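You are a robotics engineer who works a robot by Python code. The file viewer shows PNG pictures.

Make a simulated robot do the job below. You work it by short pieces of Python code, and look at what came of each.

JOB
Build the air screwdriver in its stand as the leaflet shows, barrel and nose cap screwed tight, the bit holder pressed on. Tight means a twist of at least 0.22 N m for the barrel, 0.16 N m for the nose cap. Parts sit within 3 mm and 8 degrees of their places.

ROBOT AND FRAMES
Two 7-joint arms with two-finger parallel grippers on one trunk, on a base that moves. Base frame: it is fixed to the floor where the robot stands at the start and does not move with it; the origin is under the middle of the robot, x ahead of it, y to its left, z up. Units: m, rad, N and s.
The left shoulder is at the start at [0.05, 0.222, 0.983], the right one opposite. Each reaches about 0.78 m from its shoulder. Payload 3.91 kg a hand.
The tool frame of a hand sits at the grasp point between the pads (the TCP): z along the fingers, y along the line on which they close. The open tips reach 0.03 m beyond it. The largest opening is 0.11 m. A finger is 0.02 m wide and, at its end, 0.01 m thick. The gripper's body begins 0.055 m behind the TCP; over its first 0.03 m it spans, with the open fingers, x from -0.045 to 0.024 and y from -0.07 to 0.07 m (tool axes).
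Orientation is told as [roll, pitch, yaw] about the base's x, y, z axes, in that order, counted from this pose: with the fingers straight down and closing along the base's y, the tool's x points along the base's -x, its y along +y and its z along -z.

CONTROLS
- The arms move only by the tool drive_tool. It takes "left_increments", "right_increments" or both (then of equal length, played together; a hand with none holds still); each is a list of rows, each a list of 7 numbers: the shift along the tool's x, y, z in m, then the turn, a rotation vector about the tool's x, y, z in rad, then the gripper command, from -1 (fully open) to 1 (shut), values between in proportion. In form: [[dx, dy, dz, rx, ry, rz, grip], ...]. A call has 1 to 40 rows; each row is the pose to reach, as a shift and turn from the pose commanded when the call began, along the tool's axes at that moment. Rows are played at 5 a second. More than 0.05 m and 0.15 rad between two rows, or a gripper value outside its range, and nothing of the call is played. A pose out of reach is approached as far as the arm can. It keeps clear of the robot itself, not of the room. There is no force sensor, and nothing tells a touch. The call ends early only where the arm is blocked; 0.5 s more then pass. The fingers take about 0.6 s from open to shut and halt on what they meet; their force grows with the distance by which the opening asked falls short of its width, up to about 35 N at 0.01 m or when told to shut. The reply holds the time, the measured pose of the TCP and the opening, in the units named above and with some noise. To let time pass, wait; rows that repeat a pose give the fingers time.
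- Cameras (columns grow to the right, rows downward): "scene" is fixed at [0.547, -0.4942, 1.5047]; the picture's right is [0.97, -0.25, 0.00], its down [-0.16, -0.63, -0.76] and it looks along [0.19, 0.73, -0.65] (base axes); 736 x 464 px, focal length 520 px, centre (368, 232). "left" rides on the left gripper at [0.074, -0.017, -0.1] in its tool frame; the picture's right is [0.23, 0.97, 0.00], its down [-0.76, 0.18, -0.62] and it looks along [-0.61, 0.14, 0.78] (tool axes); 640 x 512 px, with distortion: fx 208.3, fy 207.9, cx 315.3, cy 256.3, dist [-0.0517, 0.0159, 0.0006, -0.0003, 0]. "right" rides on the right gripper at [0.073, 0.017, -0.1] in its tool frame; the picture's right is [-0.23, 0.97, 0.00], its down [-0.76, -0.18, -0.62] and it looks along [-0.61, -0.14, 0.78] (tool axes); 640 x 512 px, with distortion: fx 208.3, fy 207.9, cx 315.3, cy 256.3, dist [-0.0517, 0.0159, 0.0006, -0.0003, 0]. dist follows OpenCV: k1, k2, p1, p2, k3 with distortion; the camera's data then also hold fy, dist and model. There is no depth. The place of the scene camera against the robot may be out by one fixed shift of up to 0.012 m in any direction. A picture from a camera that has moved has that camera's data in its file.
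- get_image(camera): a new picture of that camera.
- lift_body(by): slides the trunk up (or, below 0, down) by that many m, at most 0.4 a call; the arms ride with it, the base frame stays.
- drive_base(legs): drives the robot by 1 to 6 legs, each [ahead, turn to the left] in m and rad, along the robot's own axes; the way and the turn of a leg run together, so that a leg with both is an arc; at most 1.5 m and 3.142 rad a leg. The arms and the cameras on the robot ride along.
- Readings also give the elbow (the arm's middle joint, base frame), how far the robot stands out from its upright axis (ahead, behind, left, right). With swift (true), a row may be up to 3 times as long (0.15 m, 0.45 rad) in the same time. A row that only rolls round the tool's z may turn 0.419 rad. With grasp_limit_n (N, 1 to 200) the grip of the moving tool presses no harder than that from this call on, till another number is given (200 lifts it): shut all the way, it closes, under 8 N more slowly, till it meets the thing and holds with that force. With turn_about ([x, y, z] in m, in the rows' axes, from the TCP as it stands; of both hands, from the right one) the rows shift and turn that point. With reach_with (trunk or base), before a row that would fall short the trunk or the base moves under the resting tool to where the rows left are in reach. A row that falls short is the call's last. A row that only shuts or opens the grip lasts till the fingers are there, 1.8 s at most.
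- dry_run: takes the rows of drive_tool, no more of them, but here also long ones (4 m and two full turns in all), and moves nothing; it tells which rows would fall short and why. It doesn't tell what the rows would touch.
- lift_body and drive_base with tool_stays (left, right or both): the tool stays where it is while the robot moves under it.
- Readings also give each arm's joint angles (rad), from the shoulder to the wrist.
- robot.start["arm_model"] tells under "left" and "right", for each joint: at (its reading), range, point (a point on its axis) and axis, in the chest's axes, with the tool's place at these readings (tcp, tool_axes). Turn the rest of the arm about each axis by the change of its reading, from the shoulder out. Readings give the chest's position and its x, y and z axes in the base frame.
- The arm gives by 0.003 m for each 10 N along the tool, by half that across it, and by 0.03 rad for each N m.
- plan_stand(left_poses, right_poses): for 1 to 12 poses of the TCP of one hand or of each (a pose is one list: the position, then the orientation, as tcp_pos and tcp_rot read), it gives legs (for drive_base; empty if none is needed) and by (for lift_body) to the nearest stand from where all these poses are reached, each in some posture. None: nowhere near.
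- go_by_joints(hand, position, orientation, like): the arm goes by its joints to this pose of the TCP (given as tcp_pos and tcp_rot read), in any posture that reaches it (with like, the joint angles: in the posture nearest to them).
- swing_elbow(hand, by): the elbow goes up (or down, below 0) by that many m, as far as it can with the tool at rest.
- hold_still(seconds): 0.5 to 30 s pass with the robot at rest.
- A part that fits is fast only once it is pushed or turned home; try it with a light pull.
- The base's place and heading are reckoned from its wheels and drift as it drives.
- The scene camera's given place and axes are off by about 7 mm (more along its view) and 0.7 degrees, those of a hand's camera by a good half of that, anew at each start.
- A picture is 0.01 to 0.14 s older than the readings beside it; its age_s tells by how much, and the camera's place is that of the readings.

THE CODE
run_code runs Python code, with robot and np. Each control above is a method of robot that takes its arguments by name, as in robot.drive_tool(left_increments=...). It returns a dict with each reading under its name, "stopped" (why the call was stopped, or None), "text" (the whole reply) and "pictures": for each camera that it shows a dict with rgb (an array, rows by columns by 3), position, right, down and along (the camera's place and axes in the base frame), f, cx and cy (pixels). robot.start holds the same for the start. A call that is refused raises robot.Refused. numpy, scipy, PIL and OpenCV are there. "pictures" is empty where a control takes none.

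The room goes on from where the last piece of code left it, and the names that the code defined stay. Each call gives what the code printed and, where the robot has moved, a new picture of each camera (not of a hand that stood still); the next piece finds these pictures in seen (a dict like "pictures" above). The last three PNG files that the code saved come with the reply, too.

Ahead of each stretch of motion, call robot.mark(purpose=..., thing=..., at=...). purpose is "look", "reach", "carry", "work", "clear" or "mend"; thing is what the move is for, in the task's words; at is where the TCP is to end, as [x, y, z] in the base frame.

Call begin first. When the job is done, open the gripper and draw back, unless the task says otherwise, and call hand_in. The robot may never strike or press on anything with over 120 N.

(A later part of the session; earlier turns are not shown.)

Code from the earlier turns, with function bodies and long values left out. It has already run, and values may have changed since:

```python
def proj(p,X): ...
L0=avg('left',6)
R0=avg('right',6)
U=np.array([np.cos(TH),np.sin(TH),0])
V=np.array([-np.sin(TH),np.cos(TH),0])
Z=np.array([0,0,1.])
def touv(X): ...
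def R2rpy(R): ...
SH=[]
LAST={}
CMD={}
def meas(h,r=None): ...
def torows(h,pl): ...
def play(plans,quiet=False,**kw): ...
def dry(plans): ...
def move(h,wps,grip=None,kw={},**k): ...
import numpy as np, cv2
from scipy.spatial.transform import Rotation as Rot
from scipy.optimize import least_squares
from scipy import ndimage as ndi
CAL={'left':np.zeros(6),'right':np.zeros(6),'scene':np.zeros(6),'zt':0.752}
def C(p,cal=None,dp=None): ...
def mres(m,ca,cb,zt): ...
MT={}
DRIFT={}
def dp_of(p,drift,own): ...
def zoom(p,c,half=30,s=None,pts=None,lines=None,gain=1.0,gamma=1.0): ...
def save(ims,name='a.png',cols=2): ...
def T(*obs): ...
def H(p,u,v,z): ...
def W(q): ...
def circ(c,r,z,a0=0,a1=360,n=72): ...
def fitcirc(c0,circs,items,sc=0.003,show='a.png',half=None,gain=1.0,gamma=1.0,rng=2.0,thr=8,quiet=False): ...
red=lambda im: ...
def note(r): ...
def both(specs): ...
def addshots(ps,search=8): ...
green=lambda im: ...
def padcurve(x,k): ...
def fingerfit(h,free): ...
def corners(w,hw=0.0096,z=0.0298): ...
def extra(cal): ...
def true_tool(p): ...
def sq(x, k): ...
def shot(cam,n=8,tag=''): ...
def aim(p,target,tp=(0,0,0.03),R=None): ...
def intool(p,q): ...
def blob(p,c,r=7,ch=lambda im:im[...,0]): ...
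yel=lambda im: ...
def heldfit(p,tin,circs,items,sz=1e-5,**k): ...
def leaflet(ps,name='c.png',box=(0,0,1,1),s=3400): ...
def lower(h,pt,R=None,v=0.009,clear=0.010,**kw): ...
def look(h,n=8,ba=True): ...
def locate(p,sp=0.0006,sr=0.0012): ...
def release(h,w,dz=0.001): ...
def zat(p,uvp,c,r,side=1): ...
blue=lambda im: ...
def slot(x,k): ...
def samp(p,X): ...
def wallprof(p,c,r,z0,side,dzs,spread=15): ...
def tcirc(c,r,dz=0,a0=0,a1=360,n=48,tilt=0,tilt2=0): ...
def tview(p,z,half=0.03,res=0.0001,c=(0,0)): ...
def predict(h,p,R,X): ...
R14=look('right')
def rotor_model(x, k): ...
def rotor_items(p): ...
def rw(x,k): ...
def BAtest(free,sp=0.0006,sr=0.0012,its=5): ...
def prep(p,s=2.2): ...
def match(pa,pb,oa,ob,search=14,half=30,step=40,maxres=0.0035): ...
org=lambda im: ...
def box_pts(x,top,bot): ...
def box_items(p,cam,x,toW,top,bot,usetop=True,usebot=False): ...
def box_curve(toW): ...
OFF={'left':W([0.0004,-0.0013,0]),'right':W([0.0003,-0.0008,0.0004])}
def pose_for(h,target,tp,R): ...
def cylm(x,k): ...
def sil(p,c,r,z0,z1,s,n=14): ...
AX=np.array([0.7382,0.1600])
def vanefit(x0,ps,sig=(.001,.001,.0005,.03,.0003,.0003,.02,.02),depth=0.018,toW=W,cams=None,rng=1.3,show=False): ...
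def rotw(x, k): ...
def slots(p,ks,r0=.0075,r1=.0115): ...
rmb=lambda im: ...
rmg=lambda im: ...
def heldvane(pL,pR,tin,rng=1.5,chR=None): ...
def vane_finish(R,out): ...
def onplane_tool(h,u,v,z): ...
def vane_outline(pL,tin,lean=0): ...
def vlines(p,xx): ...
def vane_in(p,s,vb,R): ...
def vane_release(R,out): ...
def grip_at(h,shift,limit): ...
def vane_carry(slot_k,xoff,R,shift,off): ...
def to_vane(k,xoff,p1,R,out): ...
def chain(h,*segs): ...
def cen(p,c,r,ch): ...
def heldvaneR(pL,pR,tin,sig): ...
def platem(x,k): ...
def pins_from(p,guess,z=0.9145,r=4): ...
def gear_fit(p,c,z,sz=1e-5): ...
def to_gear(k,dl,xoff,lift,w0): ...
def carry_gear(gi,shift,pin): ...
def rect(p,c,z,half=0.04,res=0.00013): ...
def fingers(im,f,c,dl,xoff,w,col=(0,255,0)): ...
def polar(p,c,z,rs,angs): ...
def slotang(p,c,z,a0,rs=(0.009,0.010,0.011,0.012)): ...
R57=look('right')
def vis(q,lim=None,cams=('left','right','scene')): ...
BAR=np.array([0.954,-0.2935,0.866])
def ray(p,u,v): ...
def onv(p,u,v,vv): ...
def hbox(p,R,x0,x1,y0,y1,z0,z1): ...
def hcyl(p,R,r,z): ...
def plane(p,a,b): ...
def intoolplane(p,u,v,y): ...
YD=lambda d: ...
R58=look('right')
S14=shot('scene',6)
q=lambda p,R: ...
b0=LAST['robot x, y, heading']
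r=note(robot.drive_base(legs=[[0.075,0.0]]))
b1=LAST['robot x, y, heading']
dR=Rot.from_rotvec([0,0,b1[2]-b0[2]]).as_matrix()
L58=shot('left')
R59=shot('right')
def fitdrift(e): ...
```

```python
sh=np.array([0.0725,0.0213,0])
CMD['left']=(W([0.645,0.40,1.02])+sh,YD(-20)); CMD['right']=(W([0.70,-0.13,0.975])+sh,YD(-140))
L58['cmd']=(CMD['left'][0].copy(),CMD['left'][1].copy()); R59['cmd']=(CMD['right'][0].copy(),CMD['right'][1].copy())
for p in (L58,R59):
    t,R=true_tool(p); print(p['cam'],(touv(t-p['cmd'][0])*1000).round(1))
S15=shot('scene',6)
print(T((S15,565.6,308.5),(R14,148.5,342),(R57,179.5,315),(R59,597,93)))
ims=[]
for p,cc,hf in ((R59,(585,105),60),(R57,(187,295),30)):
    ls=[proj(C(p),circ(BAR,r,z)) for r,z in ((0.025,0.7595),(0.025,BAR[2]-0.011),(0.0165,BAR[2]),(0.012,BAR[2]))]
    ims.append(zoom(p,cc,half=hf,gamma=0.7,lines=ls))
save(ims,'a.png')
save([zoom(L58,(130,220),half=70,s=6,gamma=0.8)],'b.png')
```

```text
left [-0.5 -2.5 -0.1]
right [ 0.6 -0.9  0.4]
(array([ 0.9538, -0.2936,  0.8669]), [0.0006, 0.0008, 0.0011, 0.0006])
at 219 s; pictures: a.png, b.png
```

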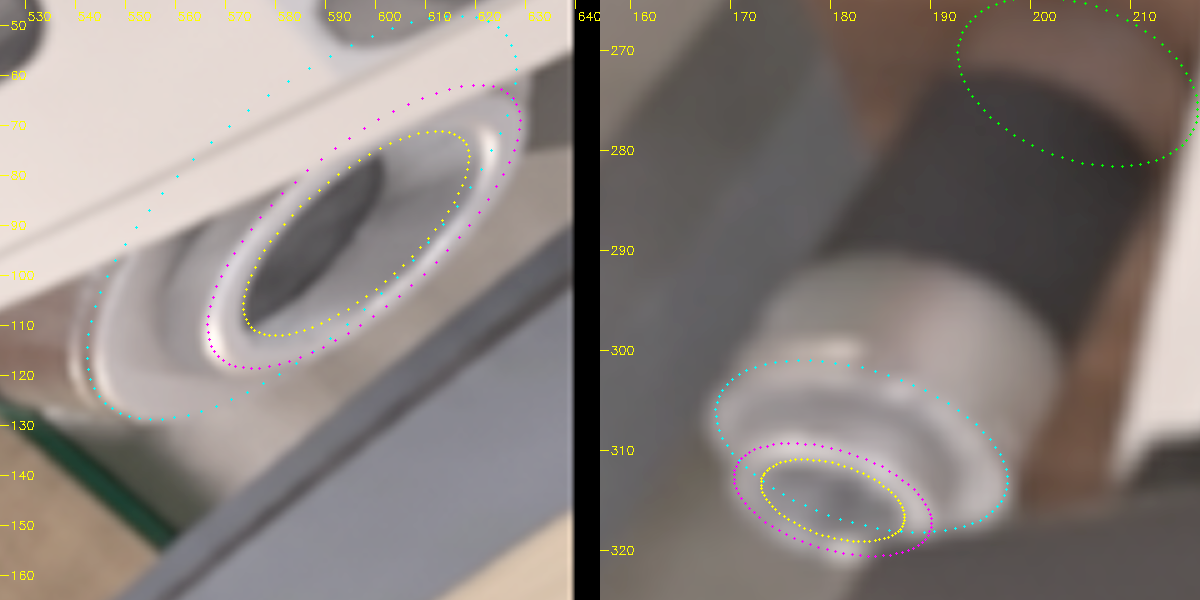

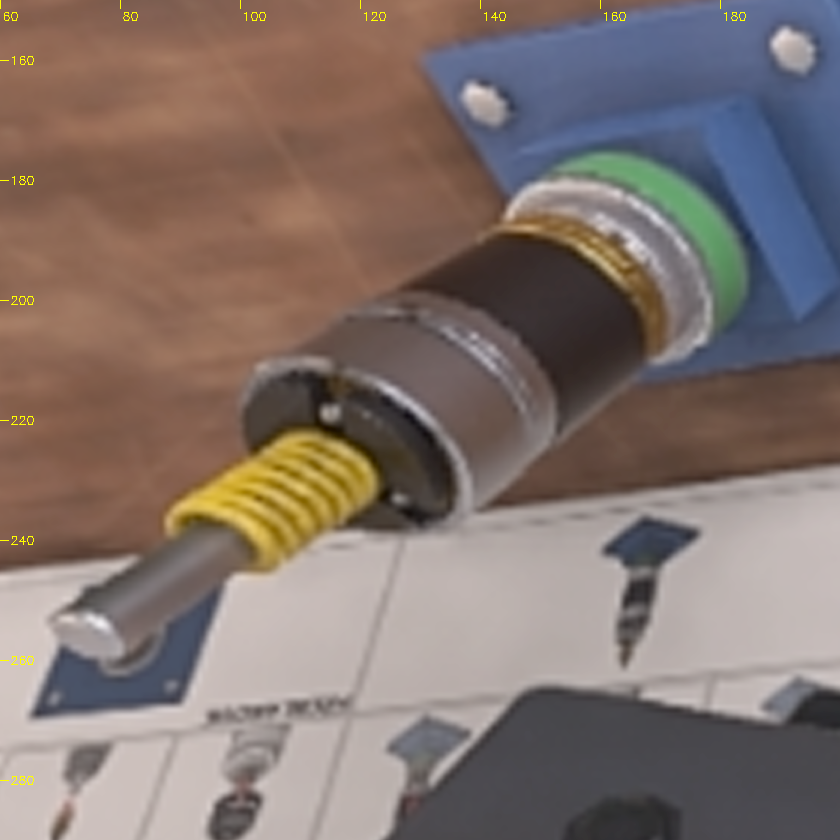

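```python
BAR=np.array([0.954,-0.2937,0.8665])
OFF['right']=W([0.0005,-0.001,0.0005]); OFF['left']=W([-0.0002,-0.002,0])
pv=W([BAR[0],BAR[1],0.8625])-OFF['right']
robot.mark(purpose='reach',thing='barrel',at=pv.tolist())
pr=chain('right',dict(wps=[(W([0.795,-0.215,0.968]),YD(-205)),(W([0.835,-0.288,0.945]),YD(-270)),(W([0.92,-0.294,0.918]),YD(-270)),(pv+[0,0,0.040],YD(-270))],wmax=0.135,vmax=0.026),dict(wps=[(pv,YD(-270))],vmax=0.011))
print(len(pr)); d=dry({'right':pr}); print(d)
if 'every row' in d:
    play({'right':pr})
    R60=look('right')
    bi=intool(R60,BAR); print(bi*1000)
    ls=[proj(C(R60),circ(BAR,r,z)) for r,z in ((0.025,0.7595),(0.025,BAR[2]-0.011),(0.0165,BAR[2]),(0.012,BAR[2]))]
    save([zoom(R60,(315,215),half=75,gamma=0.8,lines=ls)],'a.png')
```

```text
30
every row is in reach
right t 225.7 tcp [ 0.9963 -0.0287  0.8617] uv [ 0.9529 -0.2922  0.8617] rpy [0.001, -0.003, 1.842] w 0.0751 q [ 1.68  0.76 -2.07  0.76 -1.2   1.35  1.52] stopped None ('meas-cmd mm', array([-0.7,  0.3, -0.3]))
right true [ 0.9539 -0.2939  0.863 ] [-0.0027 -0.0032  1.8397] true-cmd [ 0.4 -1.2  1. ]
[-0.2221 -0.1078 -3.5431]
at 226 s; pictures: scene, right, a.png
```

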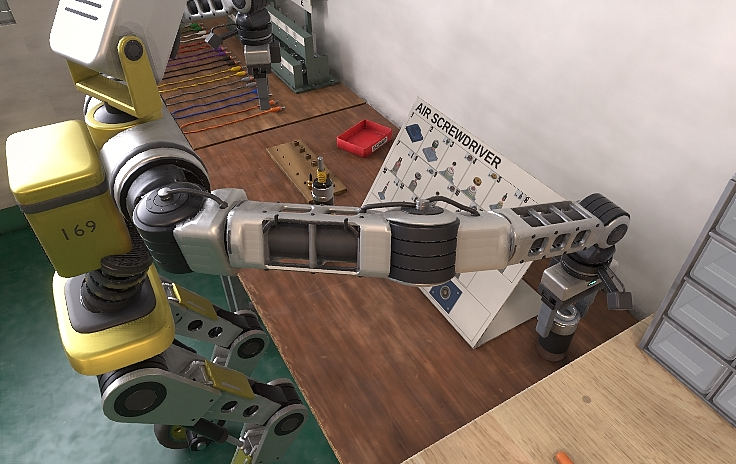

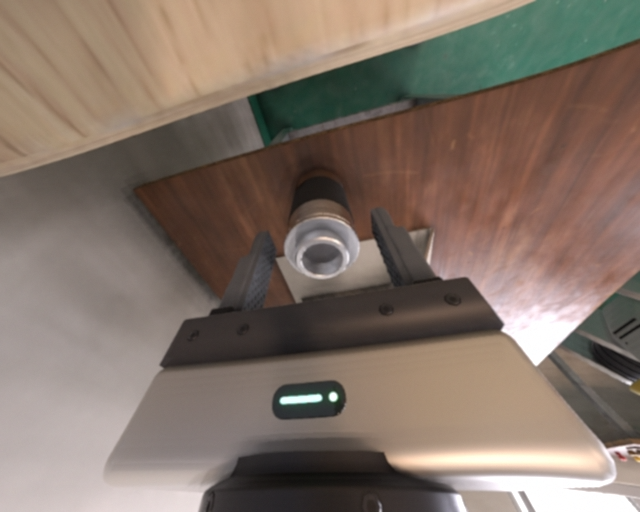

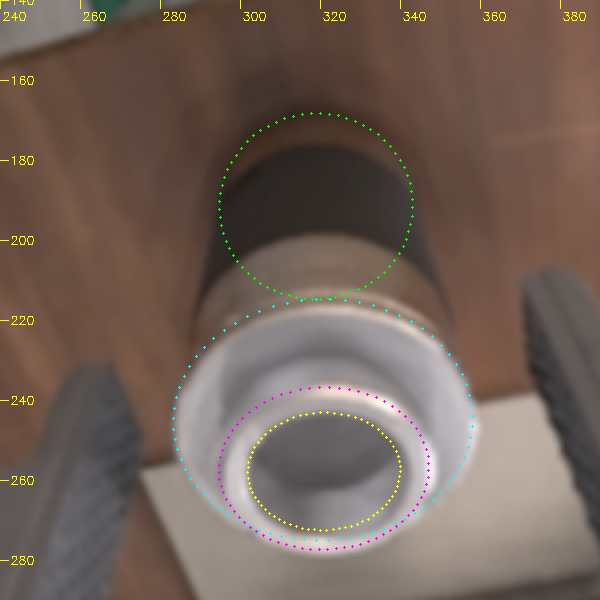

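```python
x=fitcirc(BAR,[(0.012,0.8665,1e-3,1e-3),(0.0255,0.8555,1e-3,2e-3),(0.0255,0.827,5e-4,3e-3),(0.0255,0.779,5e-4,3e-3),(0.025,0.7595,5e-4,1e-4)],
  [(R60,0,'all',1),(R60,1,'far',-1),(R60,2,'near',-1),(R60,3,'near',1),(S15,0,'all',1),(S15,2,'near',-1),(S15,3,'near',1),(R59,0,'all',1),(R57,2,'near',-1),(R57,3,'near',1)],show='a.png',gamma=0.7,thr=4)
print(x)
robot.mark(purpose='reach',thing='barrel',at=CMD['right'][0].tolist())
r=grip_at('right',[0,0,0],20)
R61=look('right')
save([zoom(R60,(320,222),half=65,gamma=0.8),zoom(R61,(320,222),half=65,gamma=0.8)],'b.png')
```

```text
centre [ 0.9535 -0.2934] sd [0.04 0.04] | dia,z [(np.float64(25.61), np.float64(0.8673), np.float64(0.05)), (np.float64(47.38), np.float64(0.8595), np.float64(0.32)), (np.float64(49.28), np.float64(0.8309), np.float64(0.19)), (np.float64(50.32), np.float64(0.7821), np.float64(0.27)), (np.float64(50.0), np.float64(0.7595), np.float64(0.1))] [(0.15, 48), (0.34, 47), (0.23, 48), (0.28, 41), (0.15, 48), (0.13, 48), (0.09, 48), (0.26, 44), (0.08, 48), (0.1, 40)]
[ 0.9534 -0.2934  0.0128  0.8673  0.0237  0.8595  0.0246  0.8309  0.0252  0.7821  0.025   0.7595]
right t 227.5 tcp [ 0.9961 -0.0286  0.8621] uv [ 0.9527 -0.2921  0.8621] rpy [0.003, -0.003, 1.842] w 0.0493 q [ 1.68  0.76 -2.07  0.76 -1.2   1.35  1.52] stopped None ('meas-cmd mm', array([-0.9,  0.4,  0.1]))
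right true [ 0.9537 -0.2938  0.8633] [-0.0022 -0.0027  1.8397] true-cmd [ 0.2 -1.1  1.3]
at 228 s; pictures: scene, right, a.png, b.png
```

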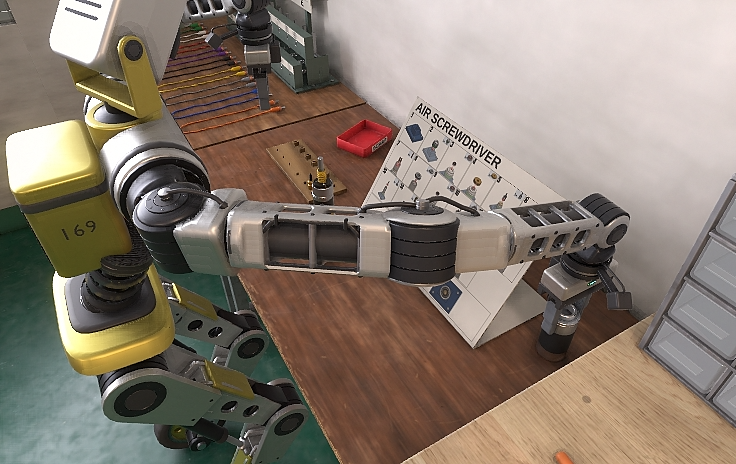

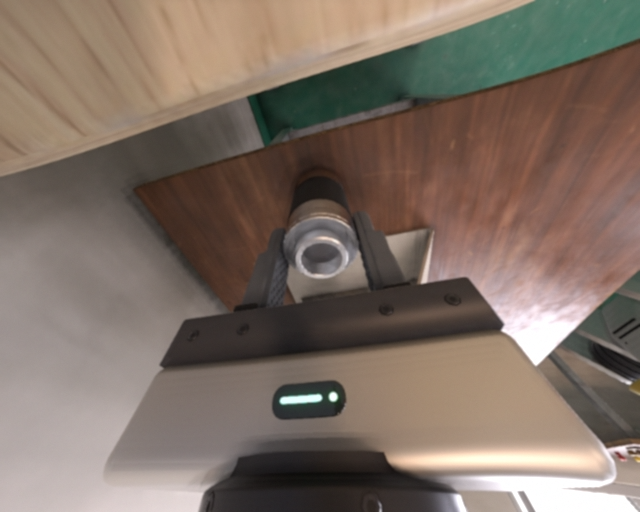

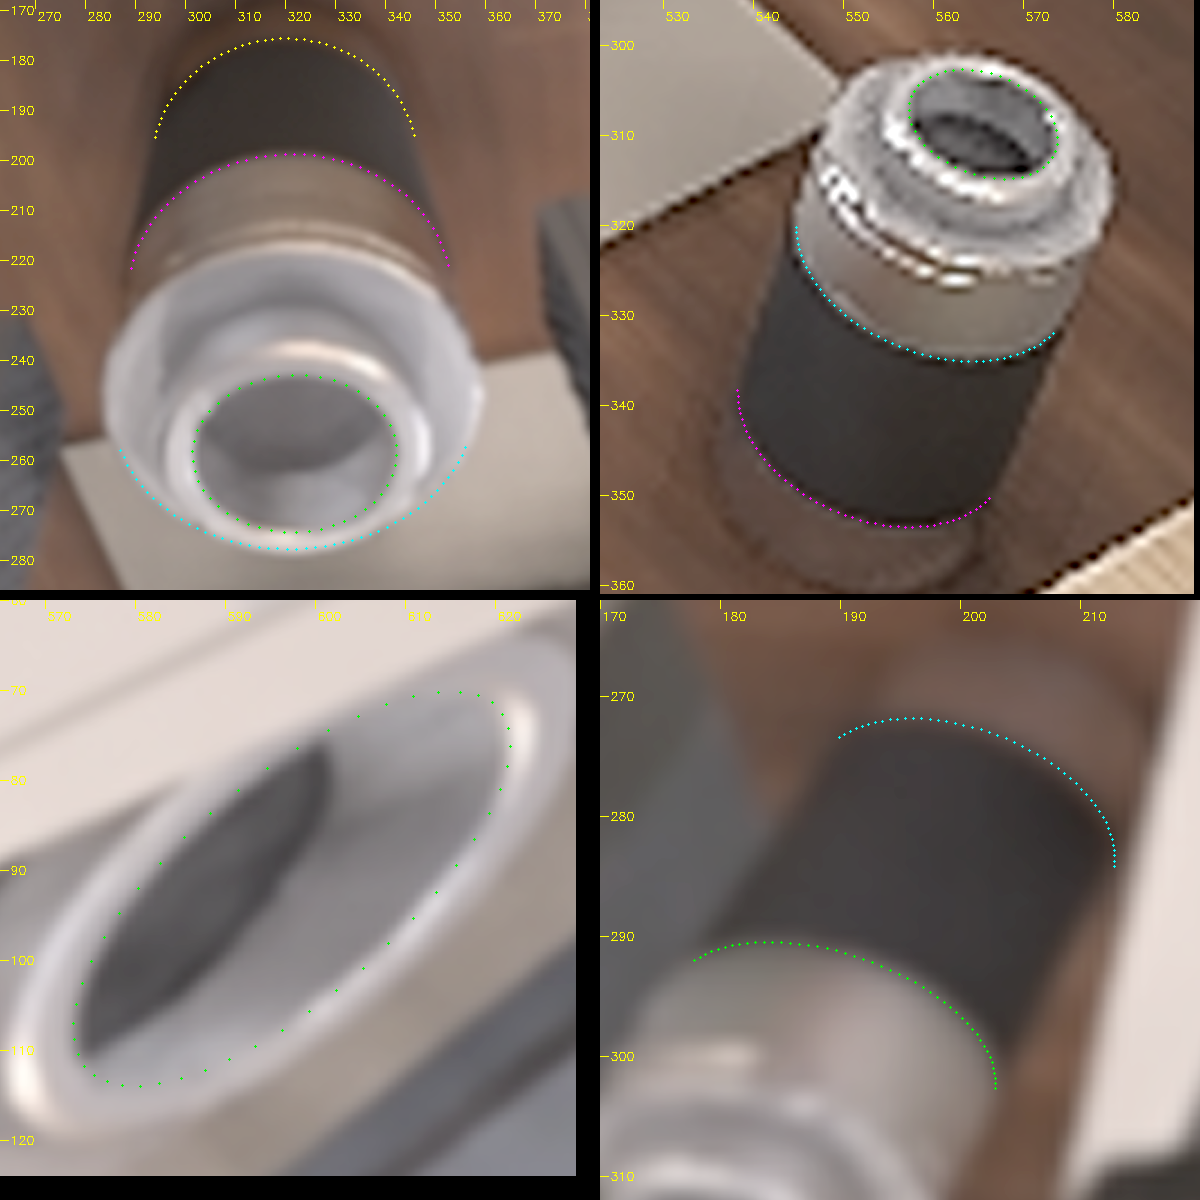

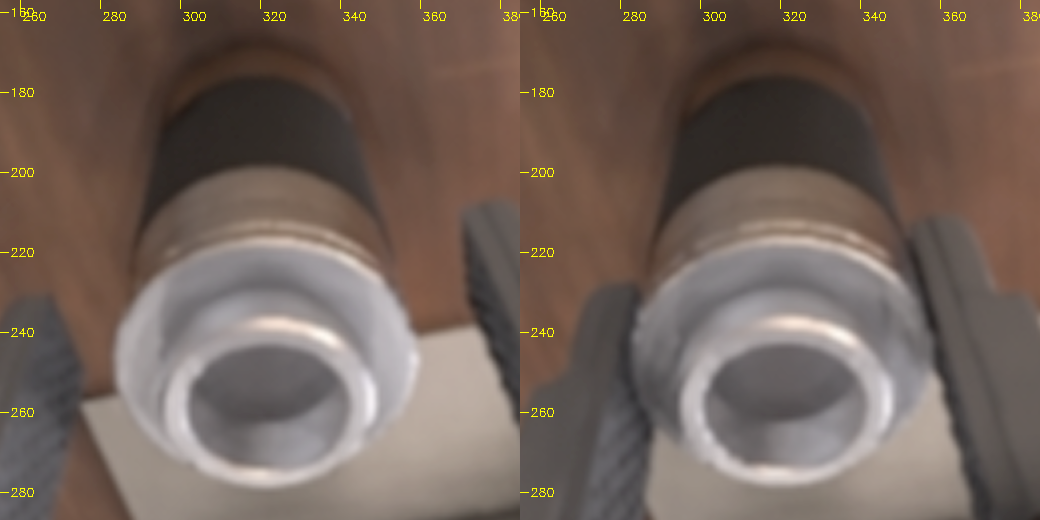

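```python
bT=intool(R61,[0.9535,-0.2935,0.8673]); bB=intool(R61,[0.9535,-0.2935,0.7595]); print(bT*1000,bB*1000)
p0,Rp=CMD['right']; YS=74
hov=W([0.7382,0.1603,0.922])-YD(YS)@bB-W([0,-0.0012,0.0005])
robot.mark(purpose='carry',thing='barrel',at=(hov-[0,0,0.098]).tolist())
top=np.r_[hov[:2],1.089]
pr=chain('right',dict(wps=[(p0+[0,0,0.012],Rp)],vmax=0.012,ease=False),
 dict(wps=[(W([0.905,-0.293,0.90]),Rp),(W([0.825,-0.285,0.94]),Rp),(W([0.775,-0.20,1.0]),YD(-184)),(W([0.748,-0.08,1.055]),YD(-98)),(W([0.738,0.05,1.088]),YD(-12)),(top,YD(YS))],vmax=0.028,wmax=0.133),
 dict(wps=[(hov,YD(YS))],vmax=0.012))
print(len(pr))
d=dry({'right':pr[1::2]}); print(d)
if 'every row' in d:
    play({'right':pr})
    R62=look('right'); L59=look('left')
    t,Rt=true_tool(R62); print('bottom',touv(t+Rt@bB),'top',touv(t+Rt@bT))
    save([zoom(R62,(320,215),half=75,gamma=0.8),zoom(L59,(100,230),half=100,s=3,gamma=0.8)],'a.png')
```

```text
[-0.3113  0.188  -4.024 ] [ -0.0159   0.4274 103.7754]
63
right hand would fall short: row 17, 18, 19, 20, 21, 22, 23, 24, 25 (row 17: joint 3, 7 at its end (1 is at the shoulder); short by 0.009 m and 2.234 rad; another posture of the arm reaches the last pose; with reach_with the robot looks for a place from which the rows are in reach)
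at 228 s; pictures: scene
```

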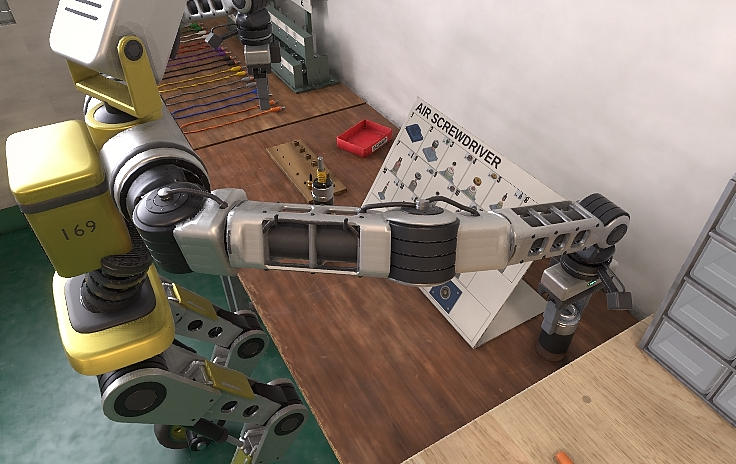

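```python
rows=np.array(torows('right',pr[1::2])); print(rows[12:20,3:6])
```

```text
[[-0.     -0.     -2.3325]
 [-0.     -0.     -2.5929]
 [-0.     -0.     -2.8533]
 [-0.     -0.     -3.1137]
 [ 0.      0.      2.9091]
 [ 0.      0.      2.6487]
 [ 0.      0.      2.3884]
 [ 0.      0.      2.128 ]]
at 228 s; pictures: none, as the robot has not moved
```

```python
def torows(h,pl):
    p0,R0_=CMD[h]; out=[]; last=np.zeros(3)
    for p,R,g in pl:
        v=Rot.from_matrix(R0_.T@R).as_rotvec(); n=np.linalg.norm(v)
        if n>1e-6:
            cand=[v*(n+2*np.pi*k)/n for k in (-1,0,1)]; v=min(cand,key=lambda c:np.linalg.norm(c-last))
        last=v; out.append([*map(float,R0_.T@(p-p0)),*map(float,v),g])
    return out
d=dry({'right':pr[1::2]}); print(d)
if 'every row' in d:
    play({'right':pr})
    R62=look('right'); L59=look('left')
    t,Rt=true_tool(R62); print('bottom',touv(t+Rt@bB),'top',touv(t+Rt@bT))
    save([zoom(R62,(320,215),half=75,gamma=0.8),zoom(L59,(100,230),half=100,s=3,gamma=0.8)],'a.png')
```

```text
every row is in reach
right t 241.0 tcp [0.669  0.3517 1.0242] uv [0.7384 0.1614 1.0242] rpy [0.004, 0.0, 1.562] w 0.0497 q [ 1.81  0.25 -1.42  1.8  -1.29  1.71 -2.84] stopped None ('meas-cmd mm', array([-0.2, -0. , -1.1]))
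right true [0.7372 0.1592 1.0251] [-0.0008 -0.0018  1.5608] true-cmd [-1.4 -2.1 -0.1]
left true [0.7203 0.3989 1.02  ] [-0.0003 -0.0011 -0.0836] true-cmd [-0.2 -2.4 -0. ]
bottom [0.737  0.1595 0.9214] top [0.7371 0.1596 1.0292]
at 241 s; pictures: scene, right, a.png
```

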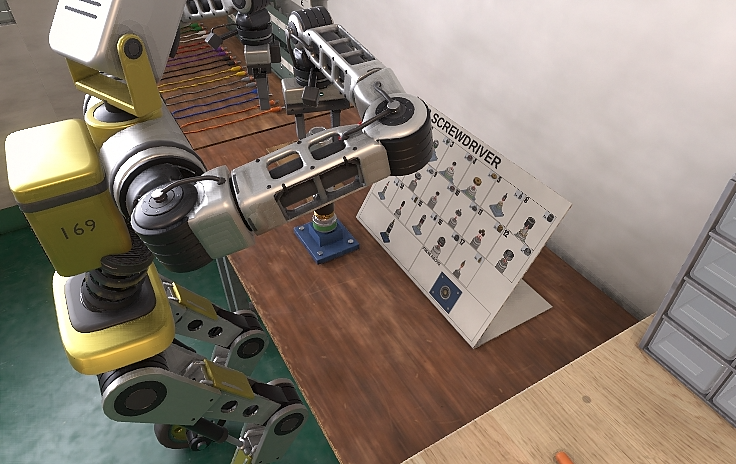

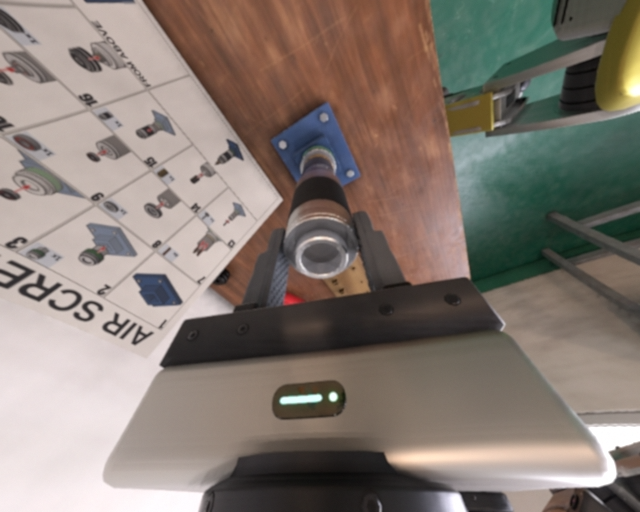

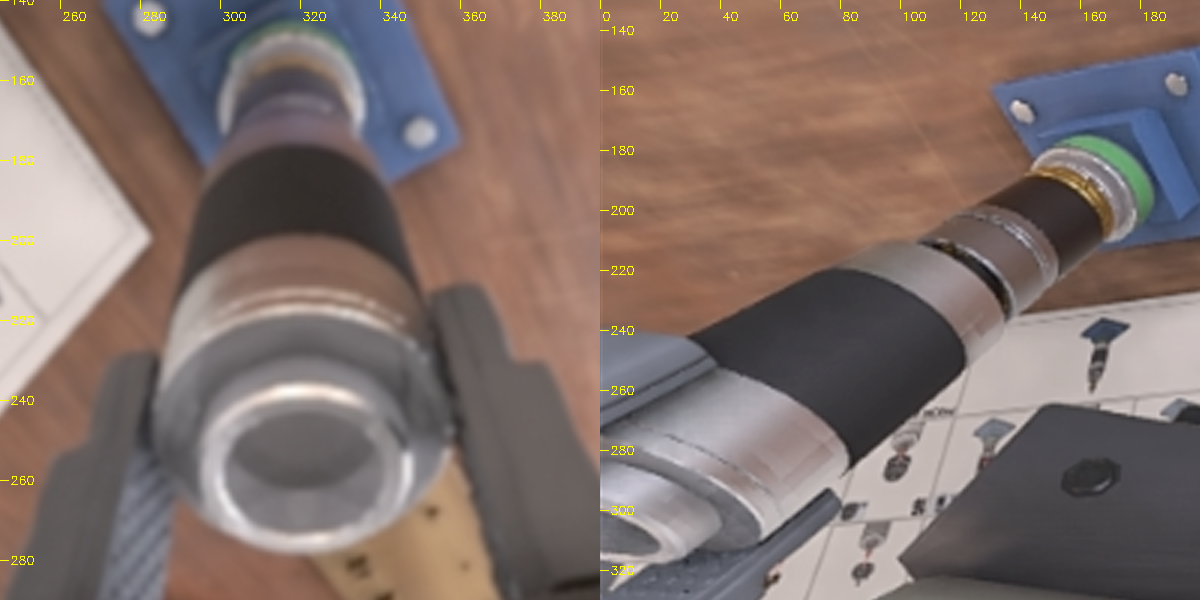

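```python
t,Rt=true_tool(R62); b=touv(t+Rt@bB); zb=b[2]
print('in R61/R62 bore & band (tool):')
for p in (R61,R62):
    print(heldfit(p,bT,[(0.0128,0)],[(p,0,'all',1)],show=None,quiet=True,thr=4)*1000, heldfit(p,bB-[0,0,0.0226],[(0.0251,0)],[(p,0,'near',1)],show=None,quiet=True,thr=4)*1000)
print('barrel from left + right')
x1=fitcirc(b,[(0.025,zb+0.0226,3e-4,1e-3)],[(L59,0,'near',1),(R62,0,'near',1)],show=None,thr=4)
x2=fitcirc(b,[(0.0247,zb+0.0714,3e-4,1e-3)],[(L59,0,'near',-1),(R62,0,'near',-1)],show=None,thr=4)
x3=fitcirc(b,[(0.025,zb,1e-4,2e-4)],[(L59,0,'near',-1)],show='b.png',thr=4)
print('stack')
x4=fitcirc(AX,[(0.0205,0.9117,1e-4,2e-4)],[(L58,0,'all',-1)],show='a.png',thr=4)
x5=fitcirc(AX,[(0.025,0.8086,1e-4,2e-4),(0.025,0.820,1e-4,2e-4)],[(L59,0,'near',-1,green),(L59,1,'near',1,green),(R62,0,'near',-1,green)],show=None,thr=4)
```

```text
in R61/R62 bore & band (tool):
[-0.6761  0.036  -4.0227] [ 0.1805 -0.4775 81.1769]
[-0.3015 -0.1683 -4.0237] [-0.0988 -0.246  81.176 ]
barrel from left + right
centre [0.7378 0.1595] sd [0.07 0.08] | dia,z [(np.float64(50.61), np.float64(0.9442), np.float64(0.16))] [(0.13, 48), (0.16, 48)]
centre [0.7378 0.1595] sd [0.07 0.08] | dia,z [(np.float64(50.14), np.float64(0.9937), np.float64(0.12))] [(0.26, 37), (0.16, 48)]
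centre [0.7385 0.1583] sd [0.24 0.28] | dia,z [(np.float64(49.96), np.float64(0.9214), np.float64(0.2))] [(0.09, 34)]
stack
centre [0.7382 0.1616] sd [0.16 0.26] | dia,z [(np.float64(41.06), np.float64(0.9117), np.float64(0.2))] [(0.12, 35)]
centre [0.7379 0.16  ] sd [0.19 0.42] | dia,z [(np.float64(50.07), np.float64(0.8081), np.float64(0.59)), (np.float64(49.42), np.float64(0.8203), np.float64(0.46))] [(0.14, 48), (0.14, 48), (None, 0)]
at 241 s; pictures: b.png, a.png
```

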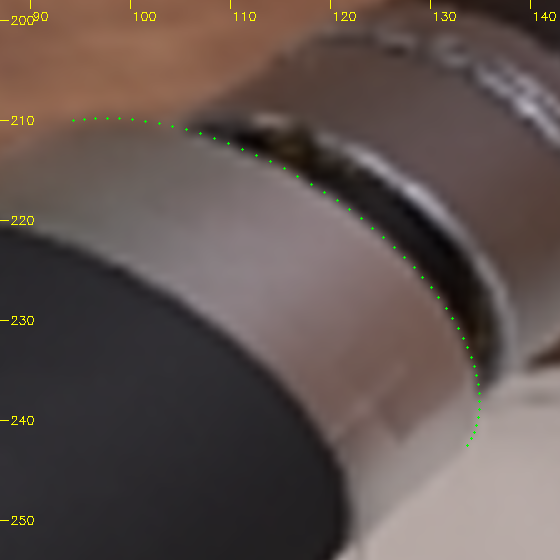

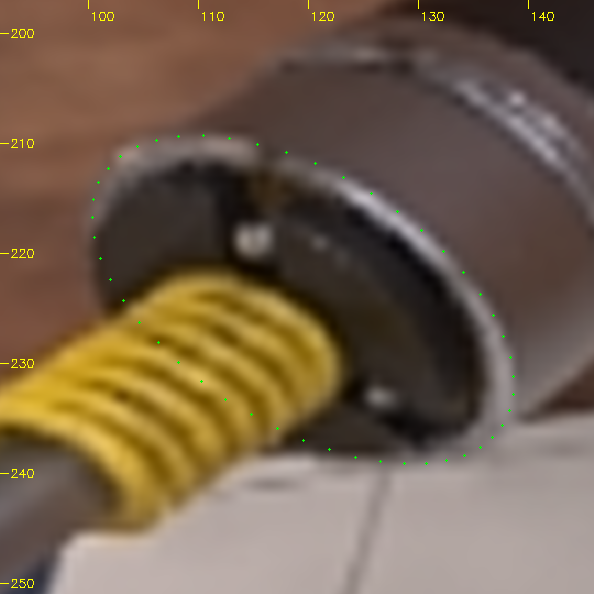

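```python
p0,Rp=CMD['right']
pt=p0+W([0.7383-0.7375,0.1604-0.1595,0.904-0.9214])
robot.mark(purpose='carry',thing='barrel',at=(pt-[0,0,0.075]).tolist())
r=lower('right',pt,v=0.005,clear=0.012)
R63=look('right'); L60=look('left')
def barrel_state(pr_,pl_):
    t,Rt=true_tool(pr_); b=touv(t+Rt@bB); zb=b[2]
    x1=fitcirc(b,[(0.0253,zb+0.0226,2e-4,1.5e-3)],[(pl_,0,'near',1),(pr_,0,'near',1)],show=None,thr=4,quiet=True)
    x2=fitcirc(b,[(0.0251,zb+0.0722,2e-4,1.5e-3)],[(pl_,0,'near',-1),(pr_,0,'near',-1)],show=None,thr=4,quiet=True)
    print('by hand',b,'| low band',x1[:2],round(x1[3]-0.0228,5),'| high band',x2[:2],round(x2[3]-0.0723,5)); return x1,x2
barrel_state(R63,L60)
save([zoom(L60,(120,220),half=75,gamma=0.8)],'a.png')
```

```text
right t 242.5 tcp [0.6696 0.3526 1.0089] uv [0.7392 0.1621 1.0089] rpy [0.003, 0.002, 1.562] w 0.0497 q [ 1.8   0.25 -1.46  1.82 -1.31  1.67 -2.83] stopped None ('meas-cmd mm', array([-0.2, -0.2,  1. ]))
right true [0.7376 0.16   1.0079] [-0.0008 -0.0017  1.5609] true-cmd [-1.8 -2.3 -0. ]
left true [0.7204 0.3988 1.02  ] [-0.0002 -0.0011 -0.0838] true-cmd [-0.2 -2.5 -0. ]
by hand [0.7373 0.1603 0.9041] | low band [0.7382 0.1603] 0.90422 | high band [0.7381 0.1602] 0.90415
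at 243 s; pictures: scene, right, a.png
```

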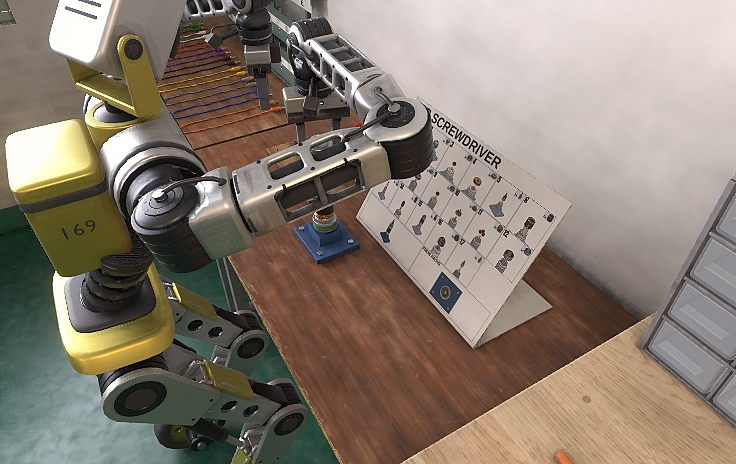

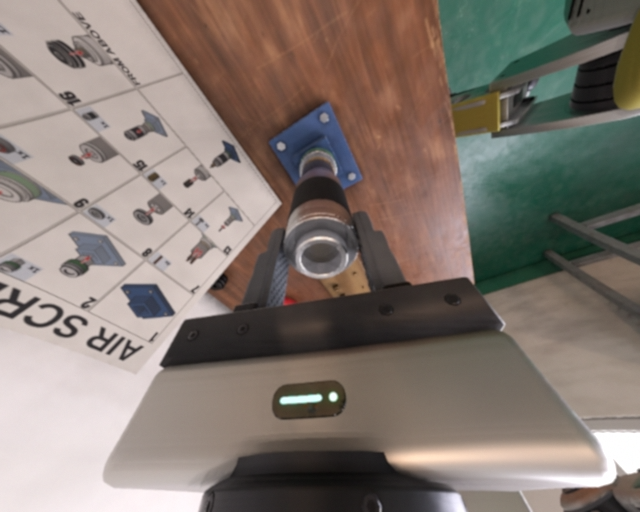

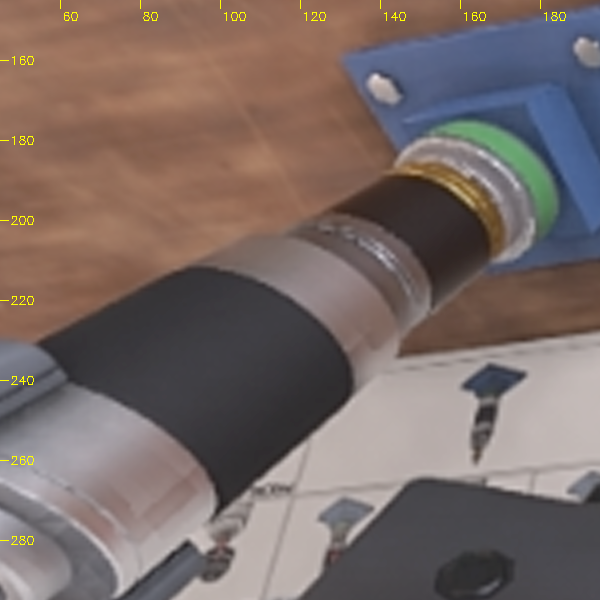

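```python
p0,Rp=CMD['right']
pt=p0+W([0.0001,-0.0001,0.831-0.9042])
robot.mark(purpose='carry',thing='barrel',at=pt.tolist())
pr=chain('right',dict(wps=[(pt+[0,0,0.016],Rp)],vmax=0.008,ease=False),dict(wps=[(pt,Rp)],vmax=0.004))
play({'right':pr})
R64=look('right'); L61=look('left')
barrel_state(R64,L61)
save([zoom(L61,(150,200),half=50,gamma=0.8),zoom(R64,(320,215),half=75,gamma=0.8)],'a.png')
```

```text
right t 245.8 tcp [0.67   0.3524 0.936 ] uv [0.7395 0.1618 0.936 ] rpy [0.004, 0.0, 1.562] w 0.0497 q [ 1.67  0.26 -1.57  1.87 -1.47  1.57 -2.81] stopped None ('meas-cmd mm', array([ 0.1, -0.3,  1.3]))
right true [0.7379 0.16   0.9357] [ 0.0003 -0.0021  1.5608] true-cmd [-1.6 -2.2  1. ]
left true [0.7204 0.3988 1.02  ] [-0.0002 -0.001  -0.0837] true-cmd [-0.2 -2.4 -0. ]
by hand [0.7375 0.1604 0.8319] | low band [0.7383 0.1603] 0.83196 | high band [0.7382 0.1601] 0.83184
at 246 s; pictures: scene, right, a.png
```

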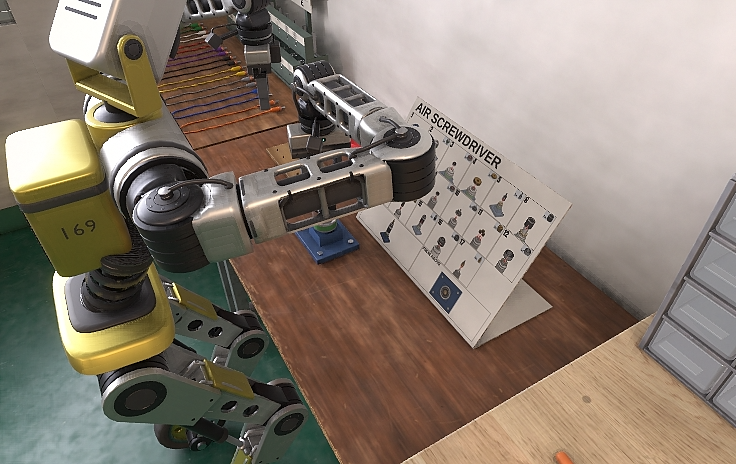

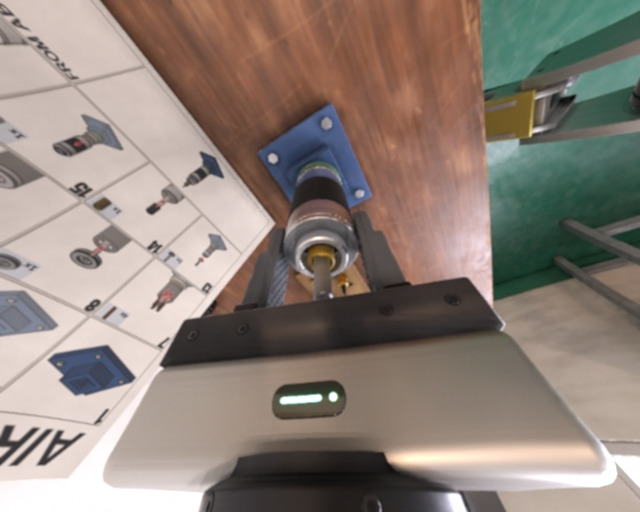

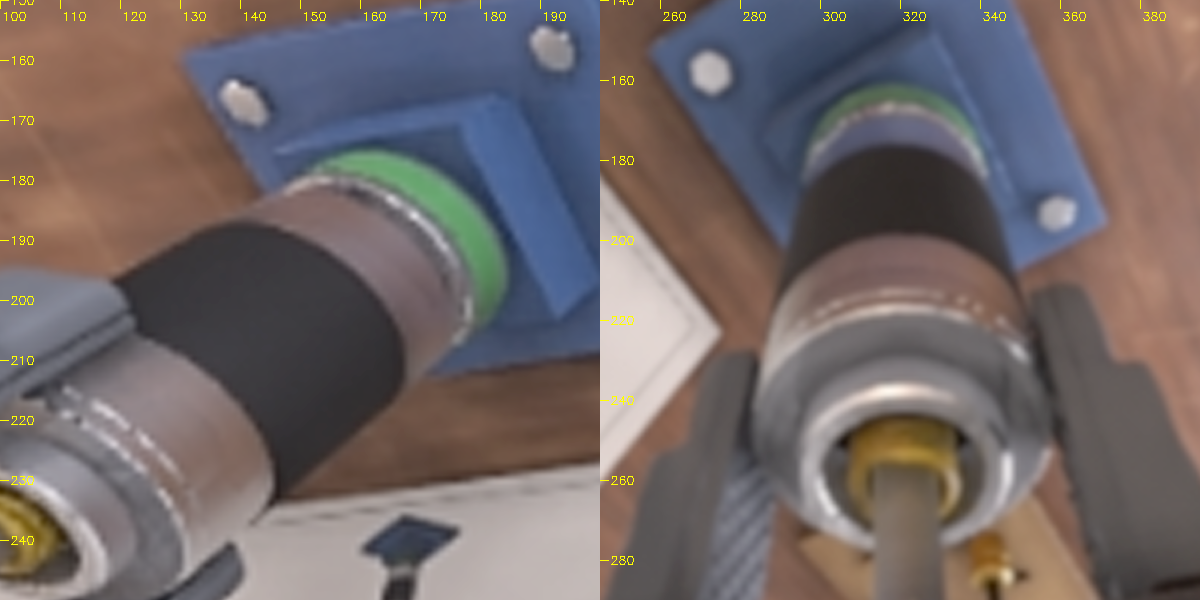

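```python
def unroll(p,c,r,z0,z1,aspan=70,res=0.0001):
    o=touv(C(p)['position']); a0=np.arctan2(o[1]-c[1],o[0]-c[0]); an=a0+np.radians(np.linspace(-aspan,aspan,400)); zz=np.arange(z1,z0,-res)
    X=np.stack([c[0]+r*np.cos(an)[None]+0*zz[:,None],c[1]+r*np.sin(an)[None]+0*zz[:,None],zz[:,None]+0*an[None]],-1).reshape(-1,3)@np.array([U,V,Z])
    uv=proj(C(p),X).reshape(len(zz),len(an),2).astype(np.float32); im=np.ascontiguousarray(cv2.remap(p['rgb'],uv[...,0],uv[...,1],cv2.INTER_CUBIC))
    for z in np.arange(np.ceil(z0*200)/200,z1,0.005):
        y=int(round((z1-z)/res)); cv2.line(im,(0,y),(15,y),(255,255,0),1); cv2.putText(im,'%.3f'%z,(17,y+4),0,0.4,(255,255,0),1)
    return im
save([unroll(p,AX,0.025,0.80,0.86) for p in (L60,L61,R57)],'a.png',cols=3)
```

```text
at 246 s; pictures: a.png
```

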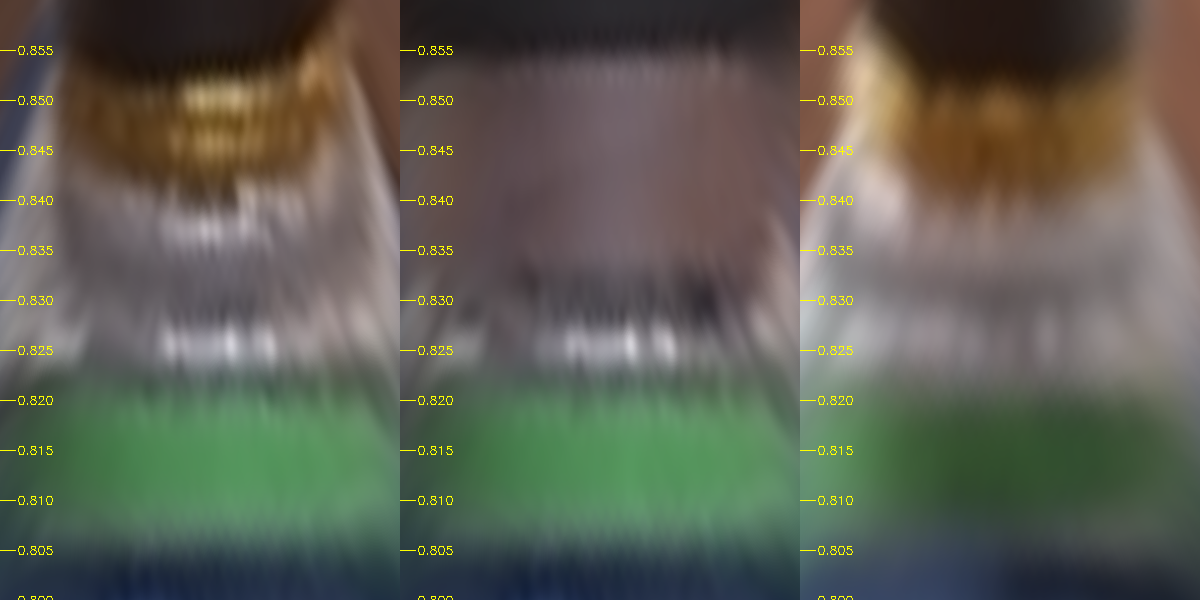

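```python
p0,Rp=CMD['right']; pt=p0-[0,0,0.003]
robot.mark(purpose='carry',thing='barrel',at=pt.tolist())
move('right',[(pt,Rp)],vmax=0.0015)
R65=look('right'); L62=look('left')
barrel_state(R65,L62);
```

```text
right t 246.9 tcp [0.6701 0.3508 0.9342] uv [0.7392 0.1603 0.9342] rpy [0.003, 0.0, 1.562] w 0.0497 q [ 1.67  0.26 -1.57  1.87 -1.47  1.56 -2.81] stopped None ('meas-cmd mm', array([ 0.2, -1.9,  2.5]))
right true [0.7378 0.16   0.9335] [-0.0009 -0.0012  1.5608] true-cmd [-1.7 -2.2  1.8]
left true [0.7203 0.3988 1.0201] [-0.0002 -0.0012 -0.0837] true-cmd [-0.3 -2.5  0.1]
by hand [0.7375 0.1602 0.8297] | low band [0.7383 0.1601] 0.82966 | high band [0.7381 0.16  ] 0.82955
at 247 s; pictures: scene
```

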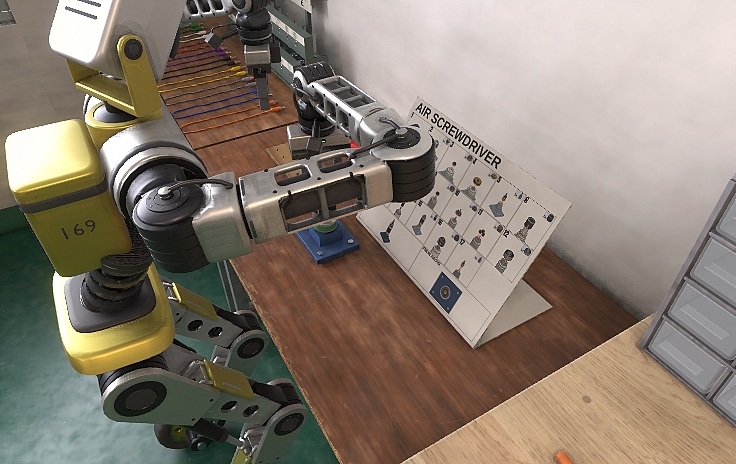

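```python
def screw(h,y0,y1,dz,wmax=0.135,dxy=(0,0),**kw):
    p0,_=CMD[h]; n=int(np.ceil(abs(y1-y0)/80)); dd=W([dxy[0],dxy[1],dz])
    return move(h,[(p0+dd*(k/n),YD(y0+(y1-y0)*k/n)) for k in range(1,n+1)],wmax=wmax,kw=kw)
def lag(p):
    t,R=true_tool(p); return round(float(Rot.from_matrix(R@p['cmd'][1].T).as_rotvec()[2]),4)
print('lag before',lag(R64),lag(R65))
robot.mark(purpose='work',thing='barrel',at=(CMD['right'][0]-[0,0,0.003]).tolist())
screw('right',74,-76,-0.0015,dxy=(-0.0003,-0.0002))
R66=look('right'); L63=look('left'); print('lag',lag(R66))
barrel_state(R66,L63)
save([zoom(L63,(150,200),half=50,gamma=0.8),zoom(R66,(320,215),half=75,gamma=0.8)],'a.png')
```

```text
lag before 0.0004 0.0005
right t 251.6 tcp [0.6687 0.3515 0.9317] uv [0.738  0.1613 0.9317] rpy [-0.002, -0.003, -1.053] w 0.0497 q [ 1.77  0.26 -1.68  1.88 -1.4   1.46 -0.21] stopped None ('meas-cmd mm', array([-1. , -1. ,  1.5]))
right true [0.7385 0.1604 0.9326] [-0.0025 -0.0017 -1.0486] true-cmd [-0.7 -1.5  2.4]
left true [0.7202 0.3989 1.0202] [-0.0001 -0.0013 -0.0834] true-cmd [-0.4 -2.4  0.2]
lag 0.009
by hand [0.7387 0.1603 0.8288] | low band [0.7383 0.1601] 0.82889 | high band [0.7383 0.1606] 0.82908
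at 252 s; pictures: scene, right, a.png
```

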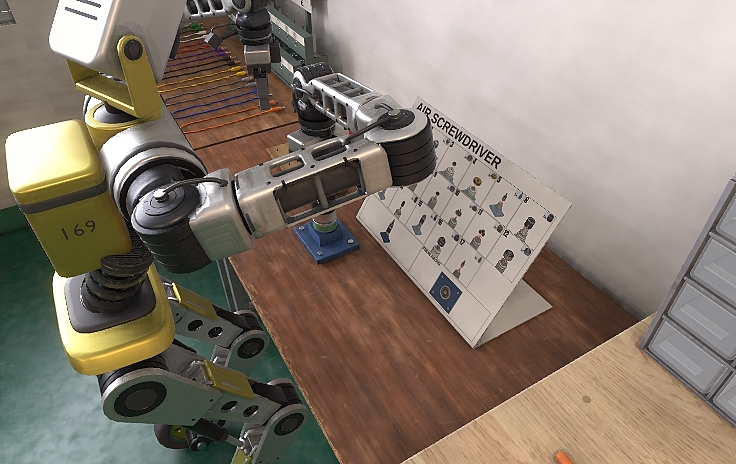

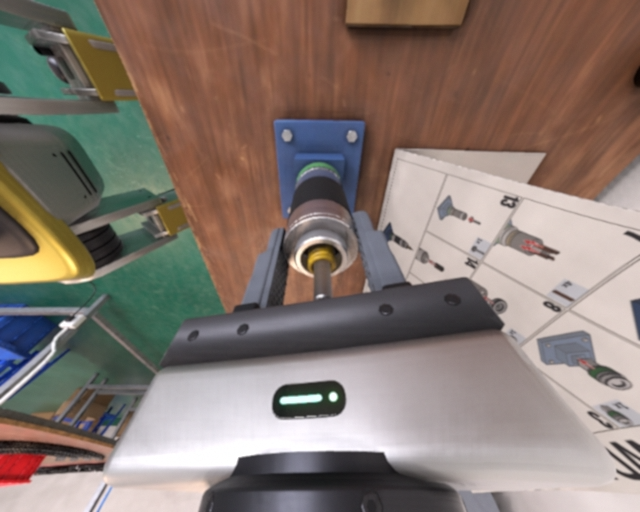

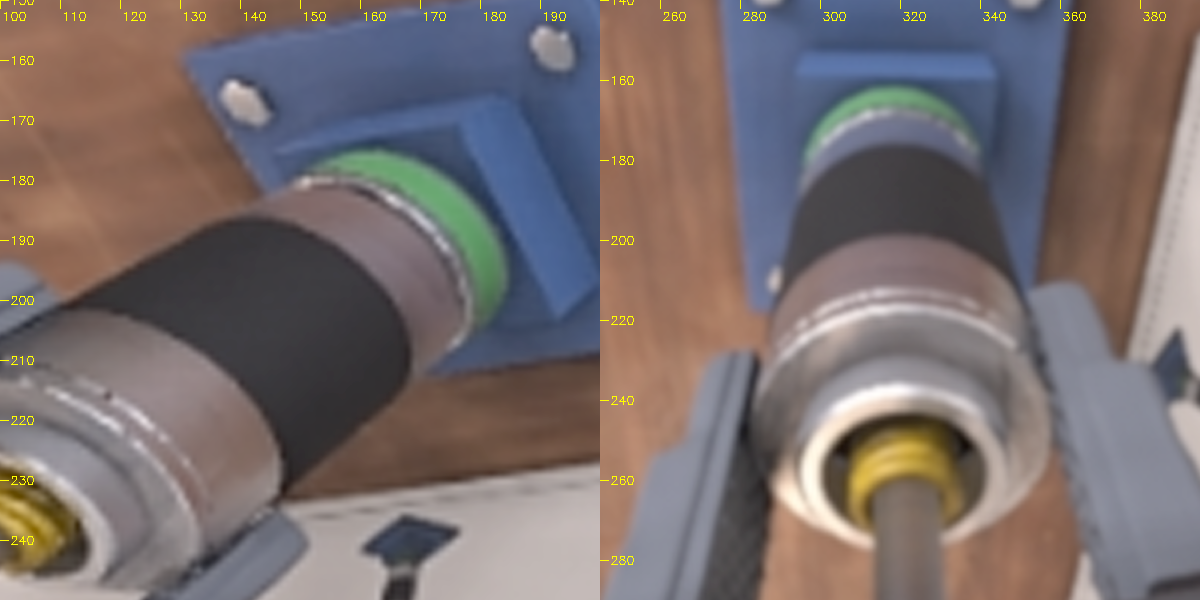

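```python
def edgez(p,r,zg,sgn,c=AX,w=0.004,aspan=55):
    im=unroll0(p,c,r,zg-w,zg+w,aspan); prof=im.astype(float).mean(2).mean(1); g=sgn*np.gradient(ndi.gaussian_filter1d(prof,4)); g=np.clip(g-0.5*g.max(),0,None)
    zz=np.arange(zg+w,zg-w,-0.0001)[:len(g)]; return (g*zz).sum()/g.sum()
def unroll0(p,c,r,z0,z1,aspan=70,res=0.0001):
    o=touv(C(p)['position']); a0=np.arctan2(o[1]-c[1],o[0]-c[0]); an=a0+np.radians(np.linspace(-aspan,aspan,200)); zz=np.arange(z1,z0,-res)
    X=np.stack([c[0]+r*np.cos(an)[None]+0*zz[:,None],c[1]+r*np.sin(an)[None]+0*zz[:,None],zz[:,None]+0*an[None]],-1).reshape(-1,3)@np.array([U,V,Z])
    uv=proj(C(p),X).reshape(len(zz),len(an),2).astype(np.float32); return cv2.remap(p['rgb'],uv[...,0],uv[...,1],cv2.INTER_CUBIC)
def bz(p,zb=0.828): 
    return round(edgez(p,0.0252,zb+0.0228,1)-0.0228,5), round(edgez(p,0.0252,zb+0.0723,-1,aspan=25)-0.0723,5)
print([bz(p,z) for p,z in ((L61,0.832),(L62,0.8296),(L63,0.8288))])
robot.mark(purpose='work',thing='barrel',at=(CMD['right'][0]-[0,0,0.0008]).tolist())
screw('right',-76,-253,-0.0007)
R67=look('right'); L64=look('left'); print('lag',lag(R67),bz(L64))
barrel_state(R67,L64)
save([zoom(L64,(150,200),half=50,gamma=0.8),zoom(R67,(320,215),half=75,gamma=0.8)],'a.png')
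```

```text
[(np.float64(0.8318), np.float64(0.83238)), (np.float64(0.82952), np.float64(0.82998)), (np.float64(0.82879), np.float64(0.82927))]
right t 256.9 tcp [0.6691 0.3529 0.9324] uv [0.7388 0.1625 0.9324] rpy [0.002, -0.002, 2.14] w 0.0497 q [ 1.95  0.22 -1.87  1.88 -1.27  1.27  2.84] stopped None ('meas-cmd mm', array([-0.6,  0.4,  2.9]))
right true [0.7378 0.16   0.9318] [-0.0018 -0.002   2.1405] true-cmd [-1.4 -2.   2.3]
left true [0.7201 0.3989 1.0201] [-0.0001 -0.0015 -0.0836] true-cmd [-0.4 -2.4  0.1]
lag 0.0043 (np.float64(0.82823), np.float64(0.82878))
by hand [0.7375 0.1601 0.828 ] | low band [0.738  0.1601] 0.8283 | high band [0.7382 0.1599] 0.82805
at 257 s; pictures: scene, right, a.png
```

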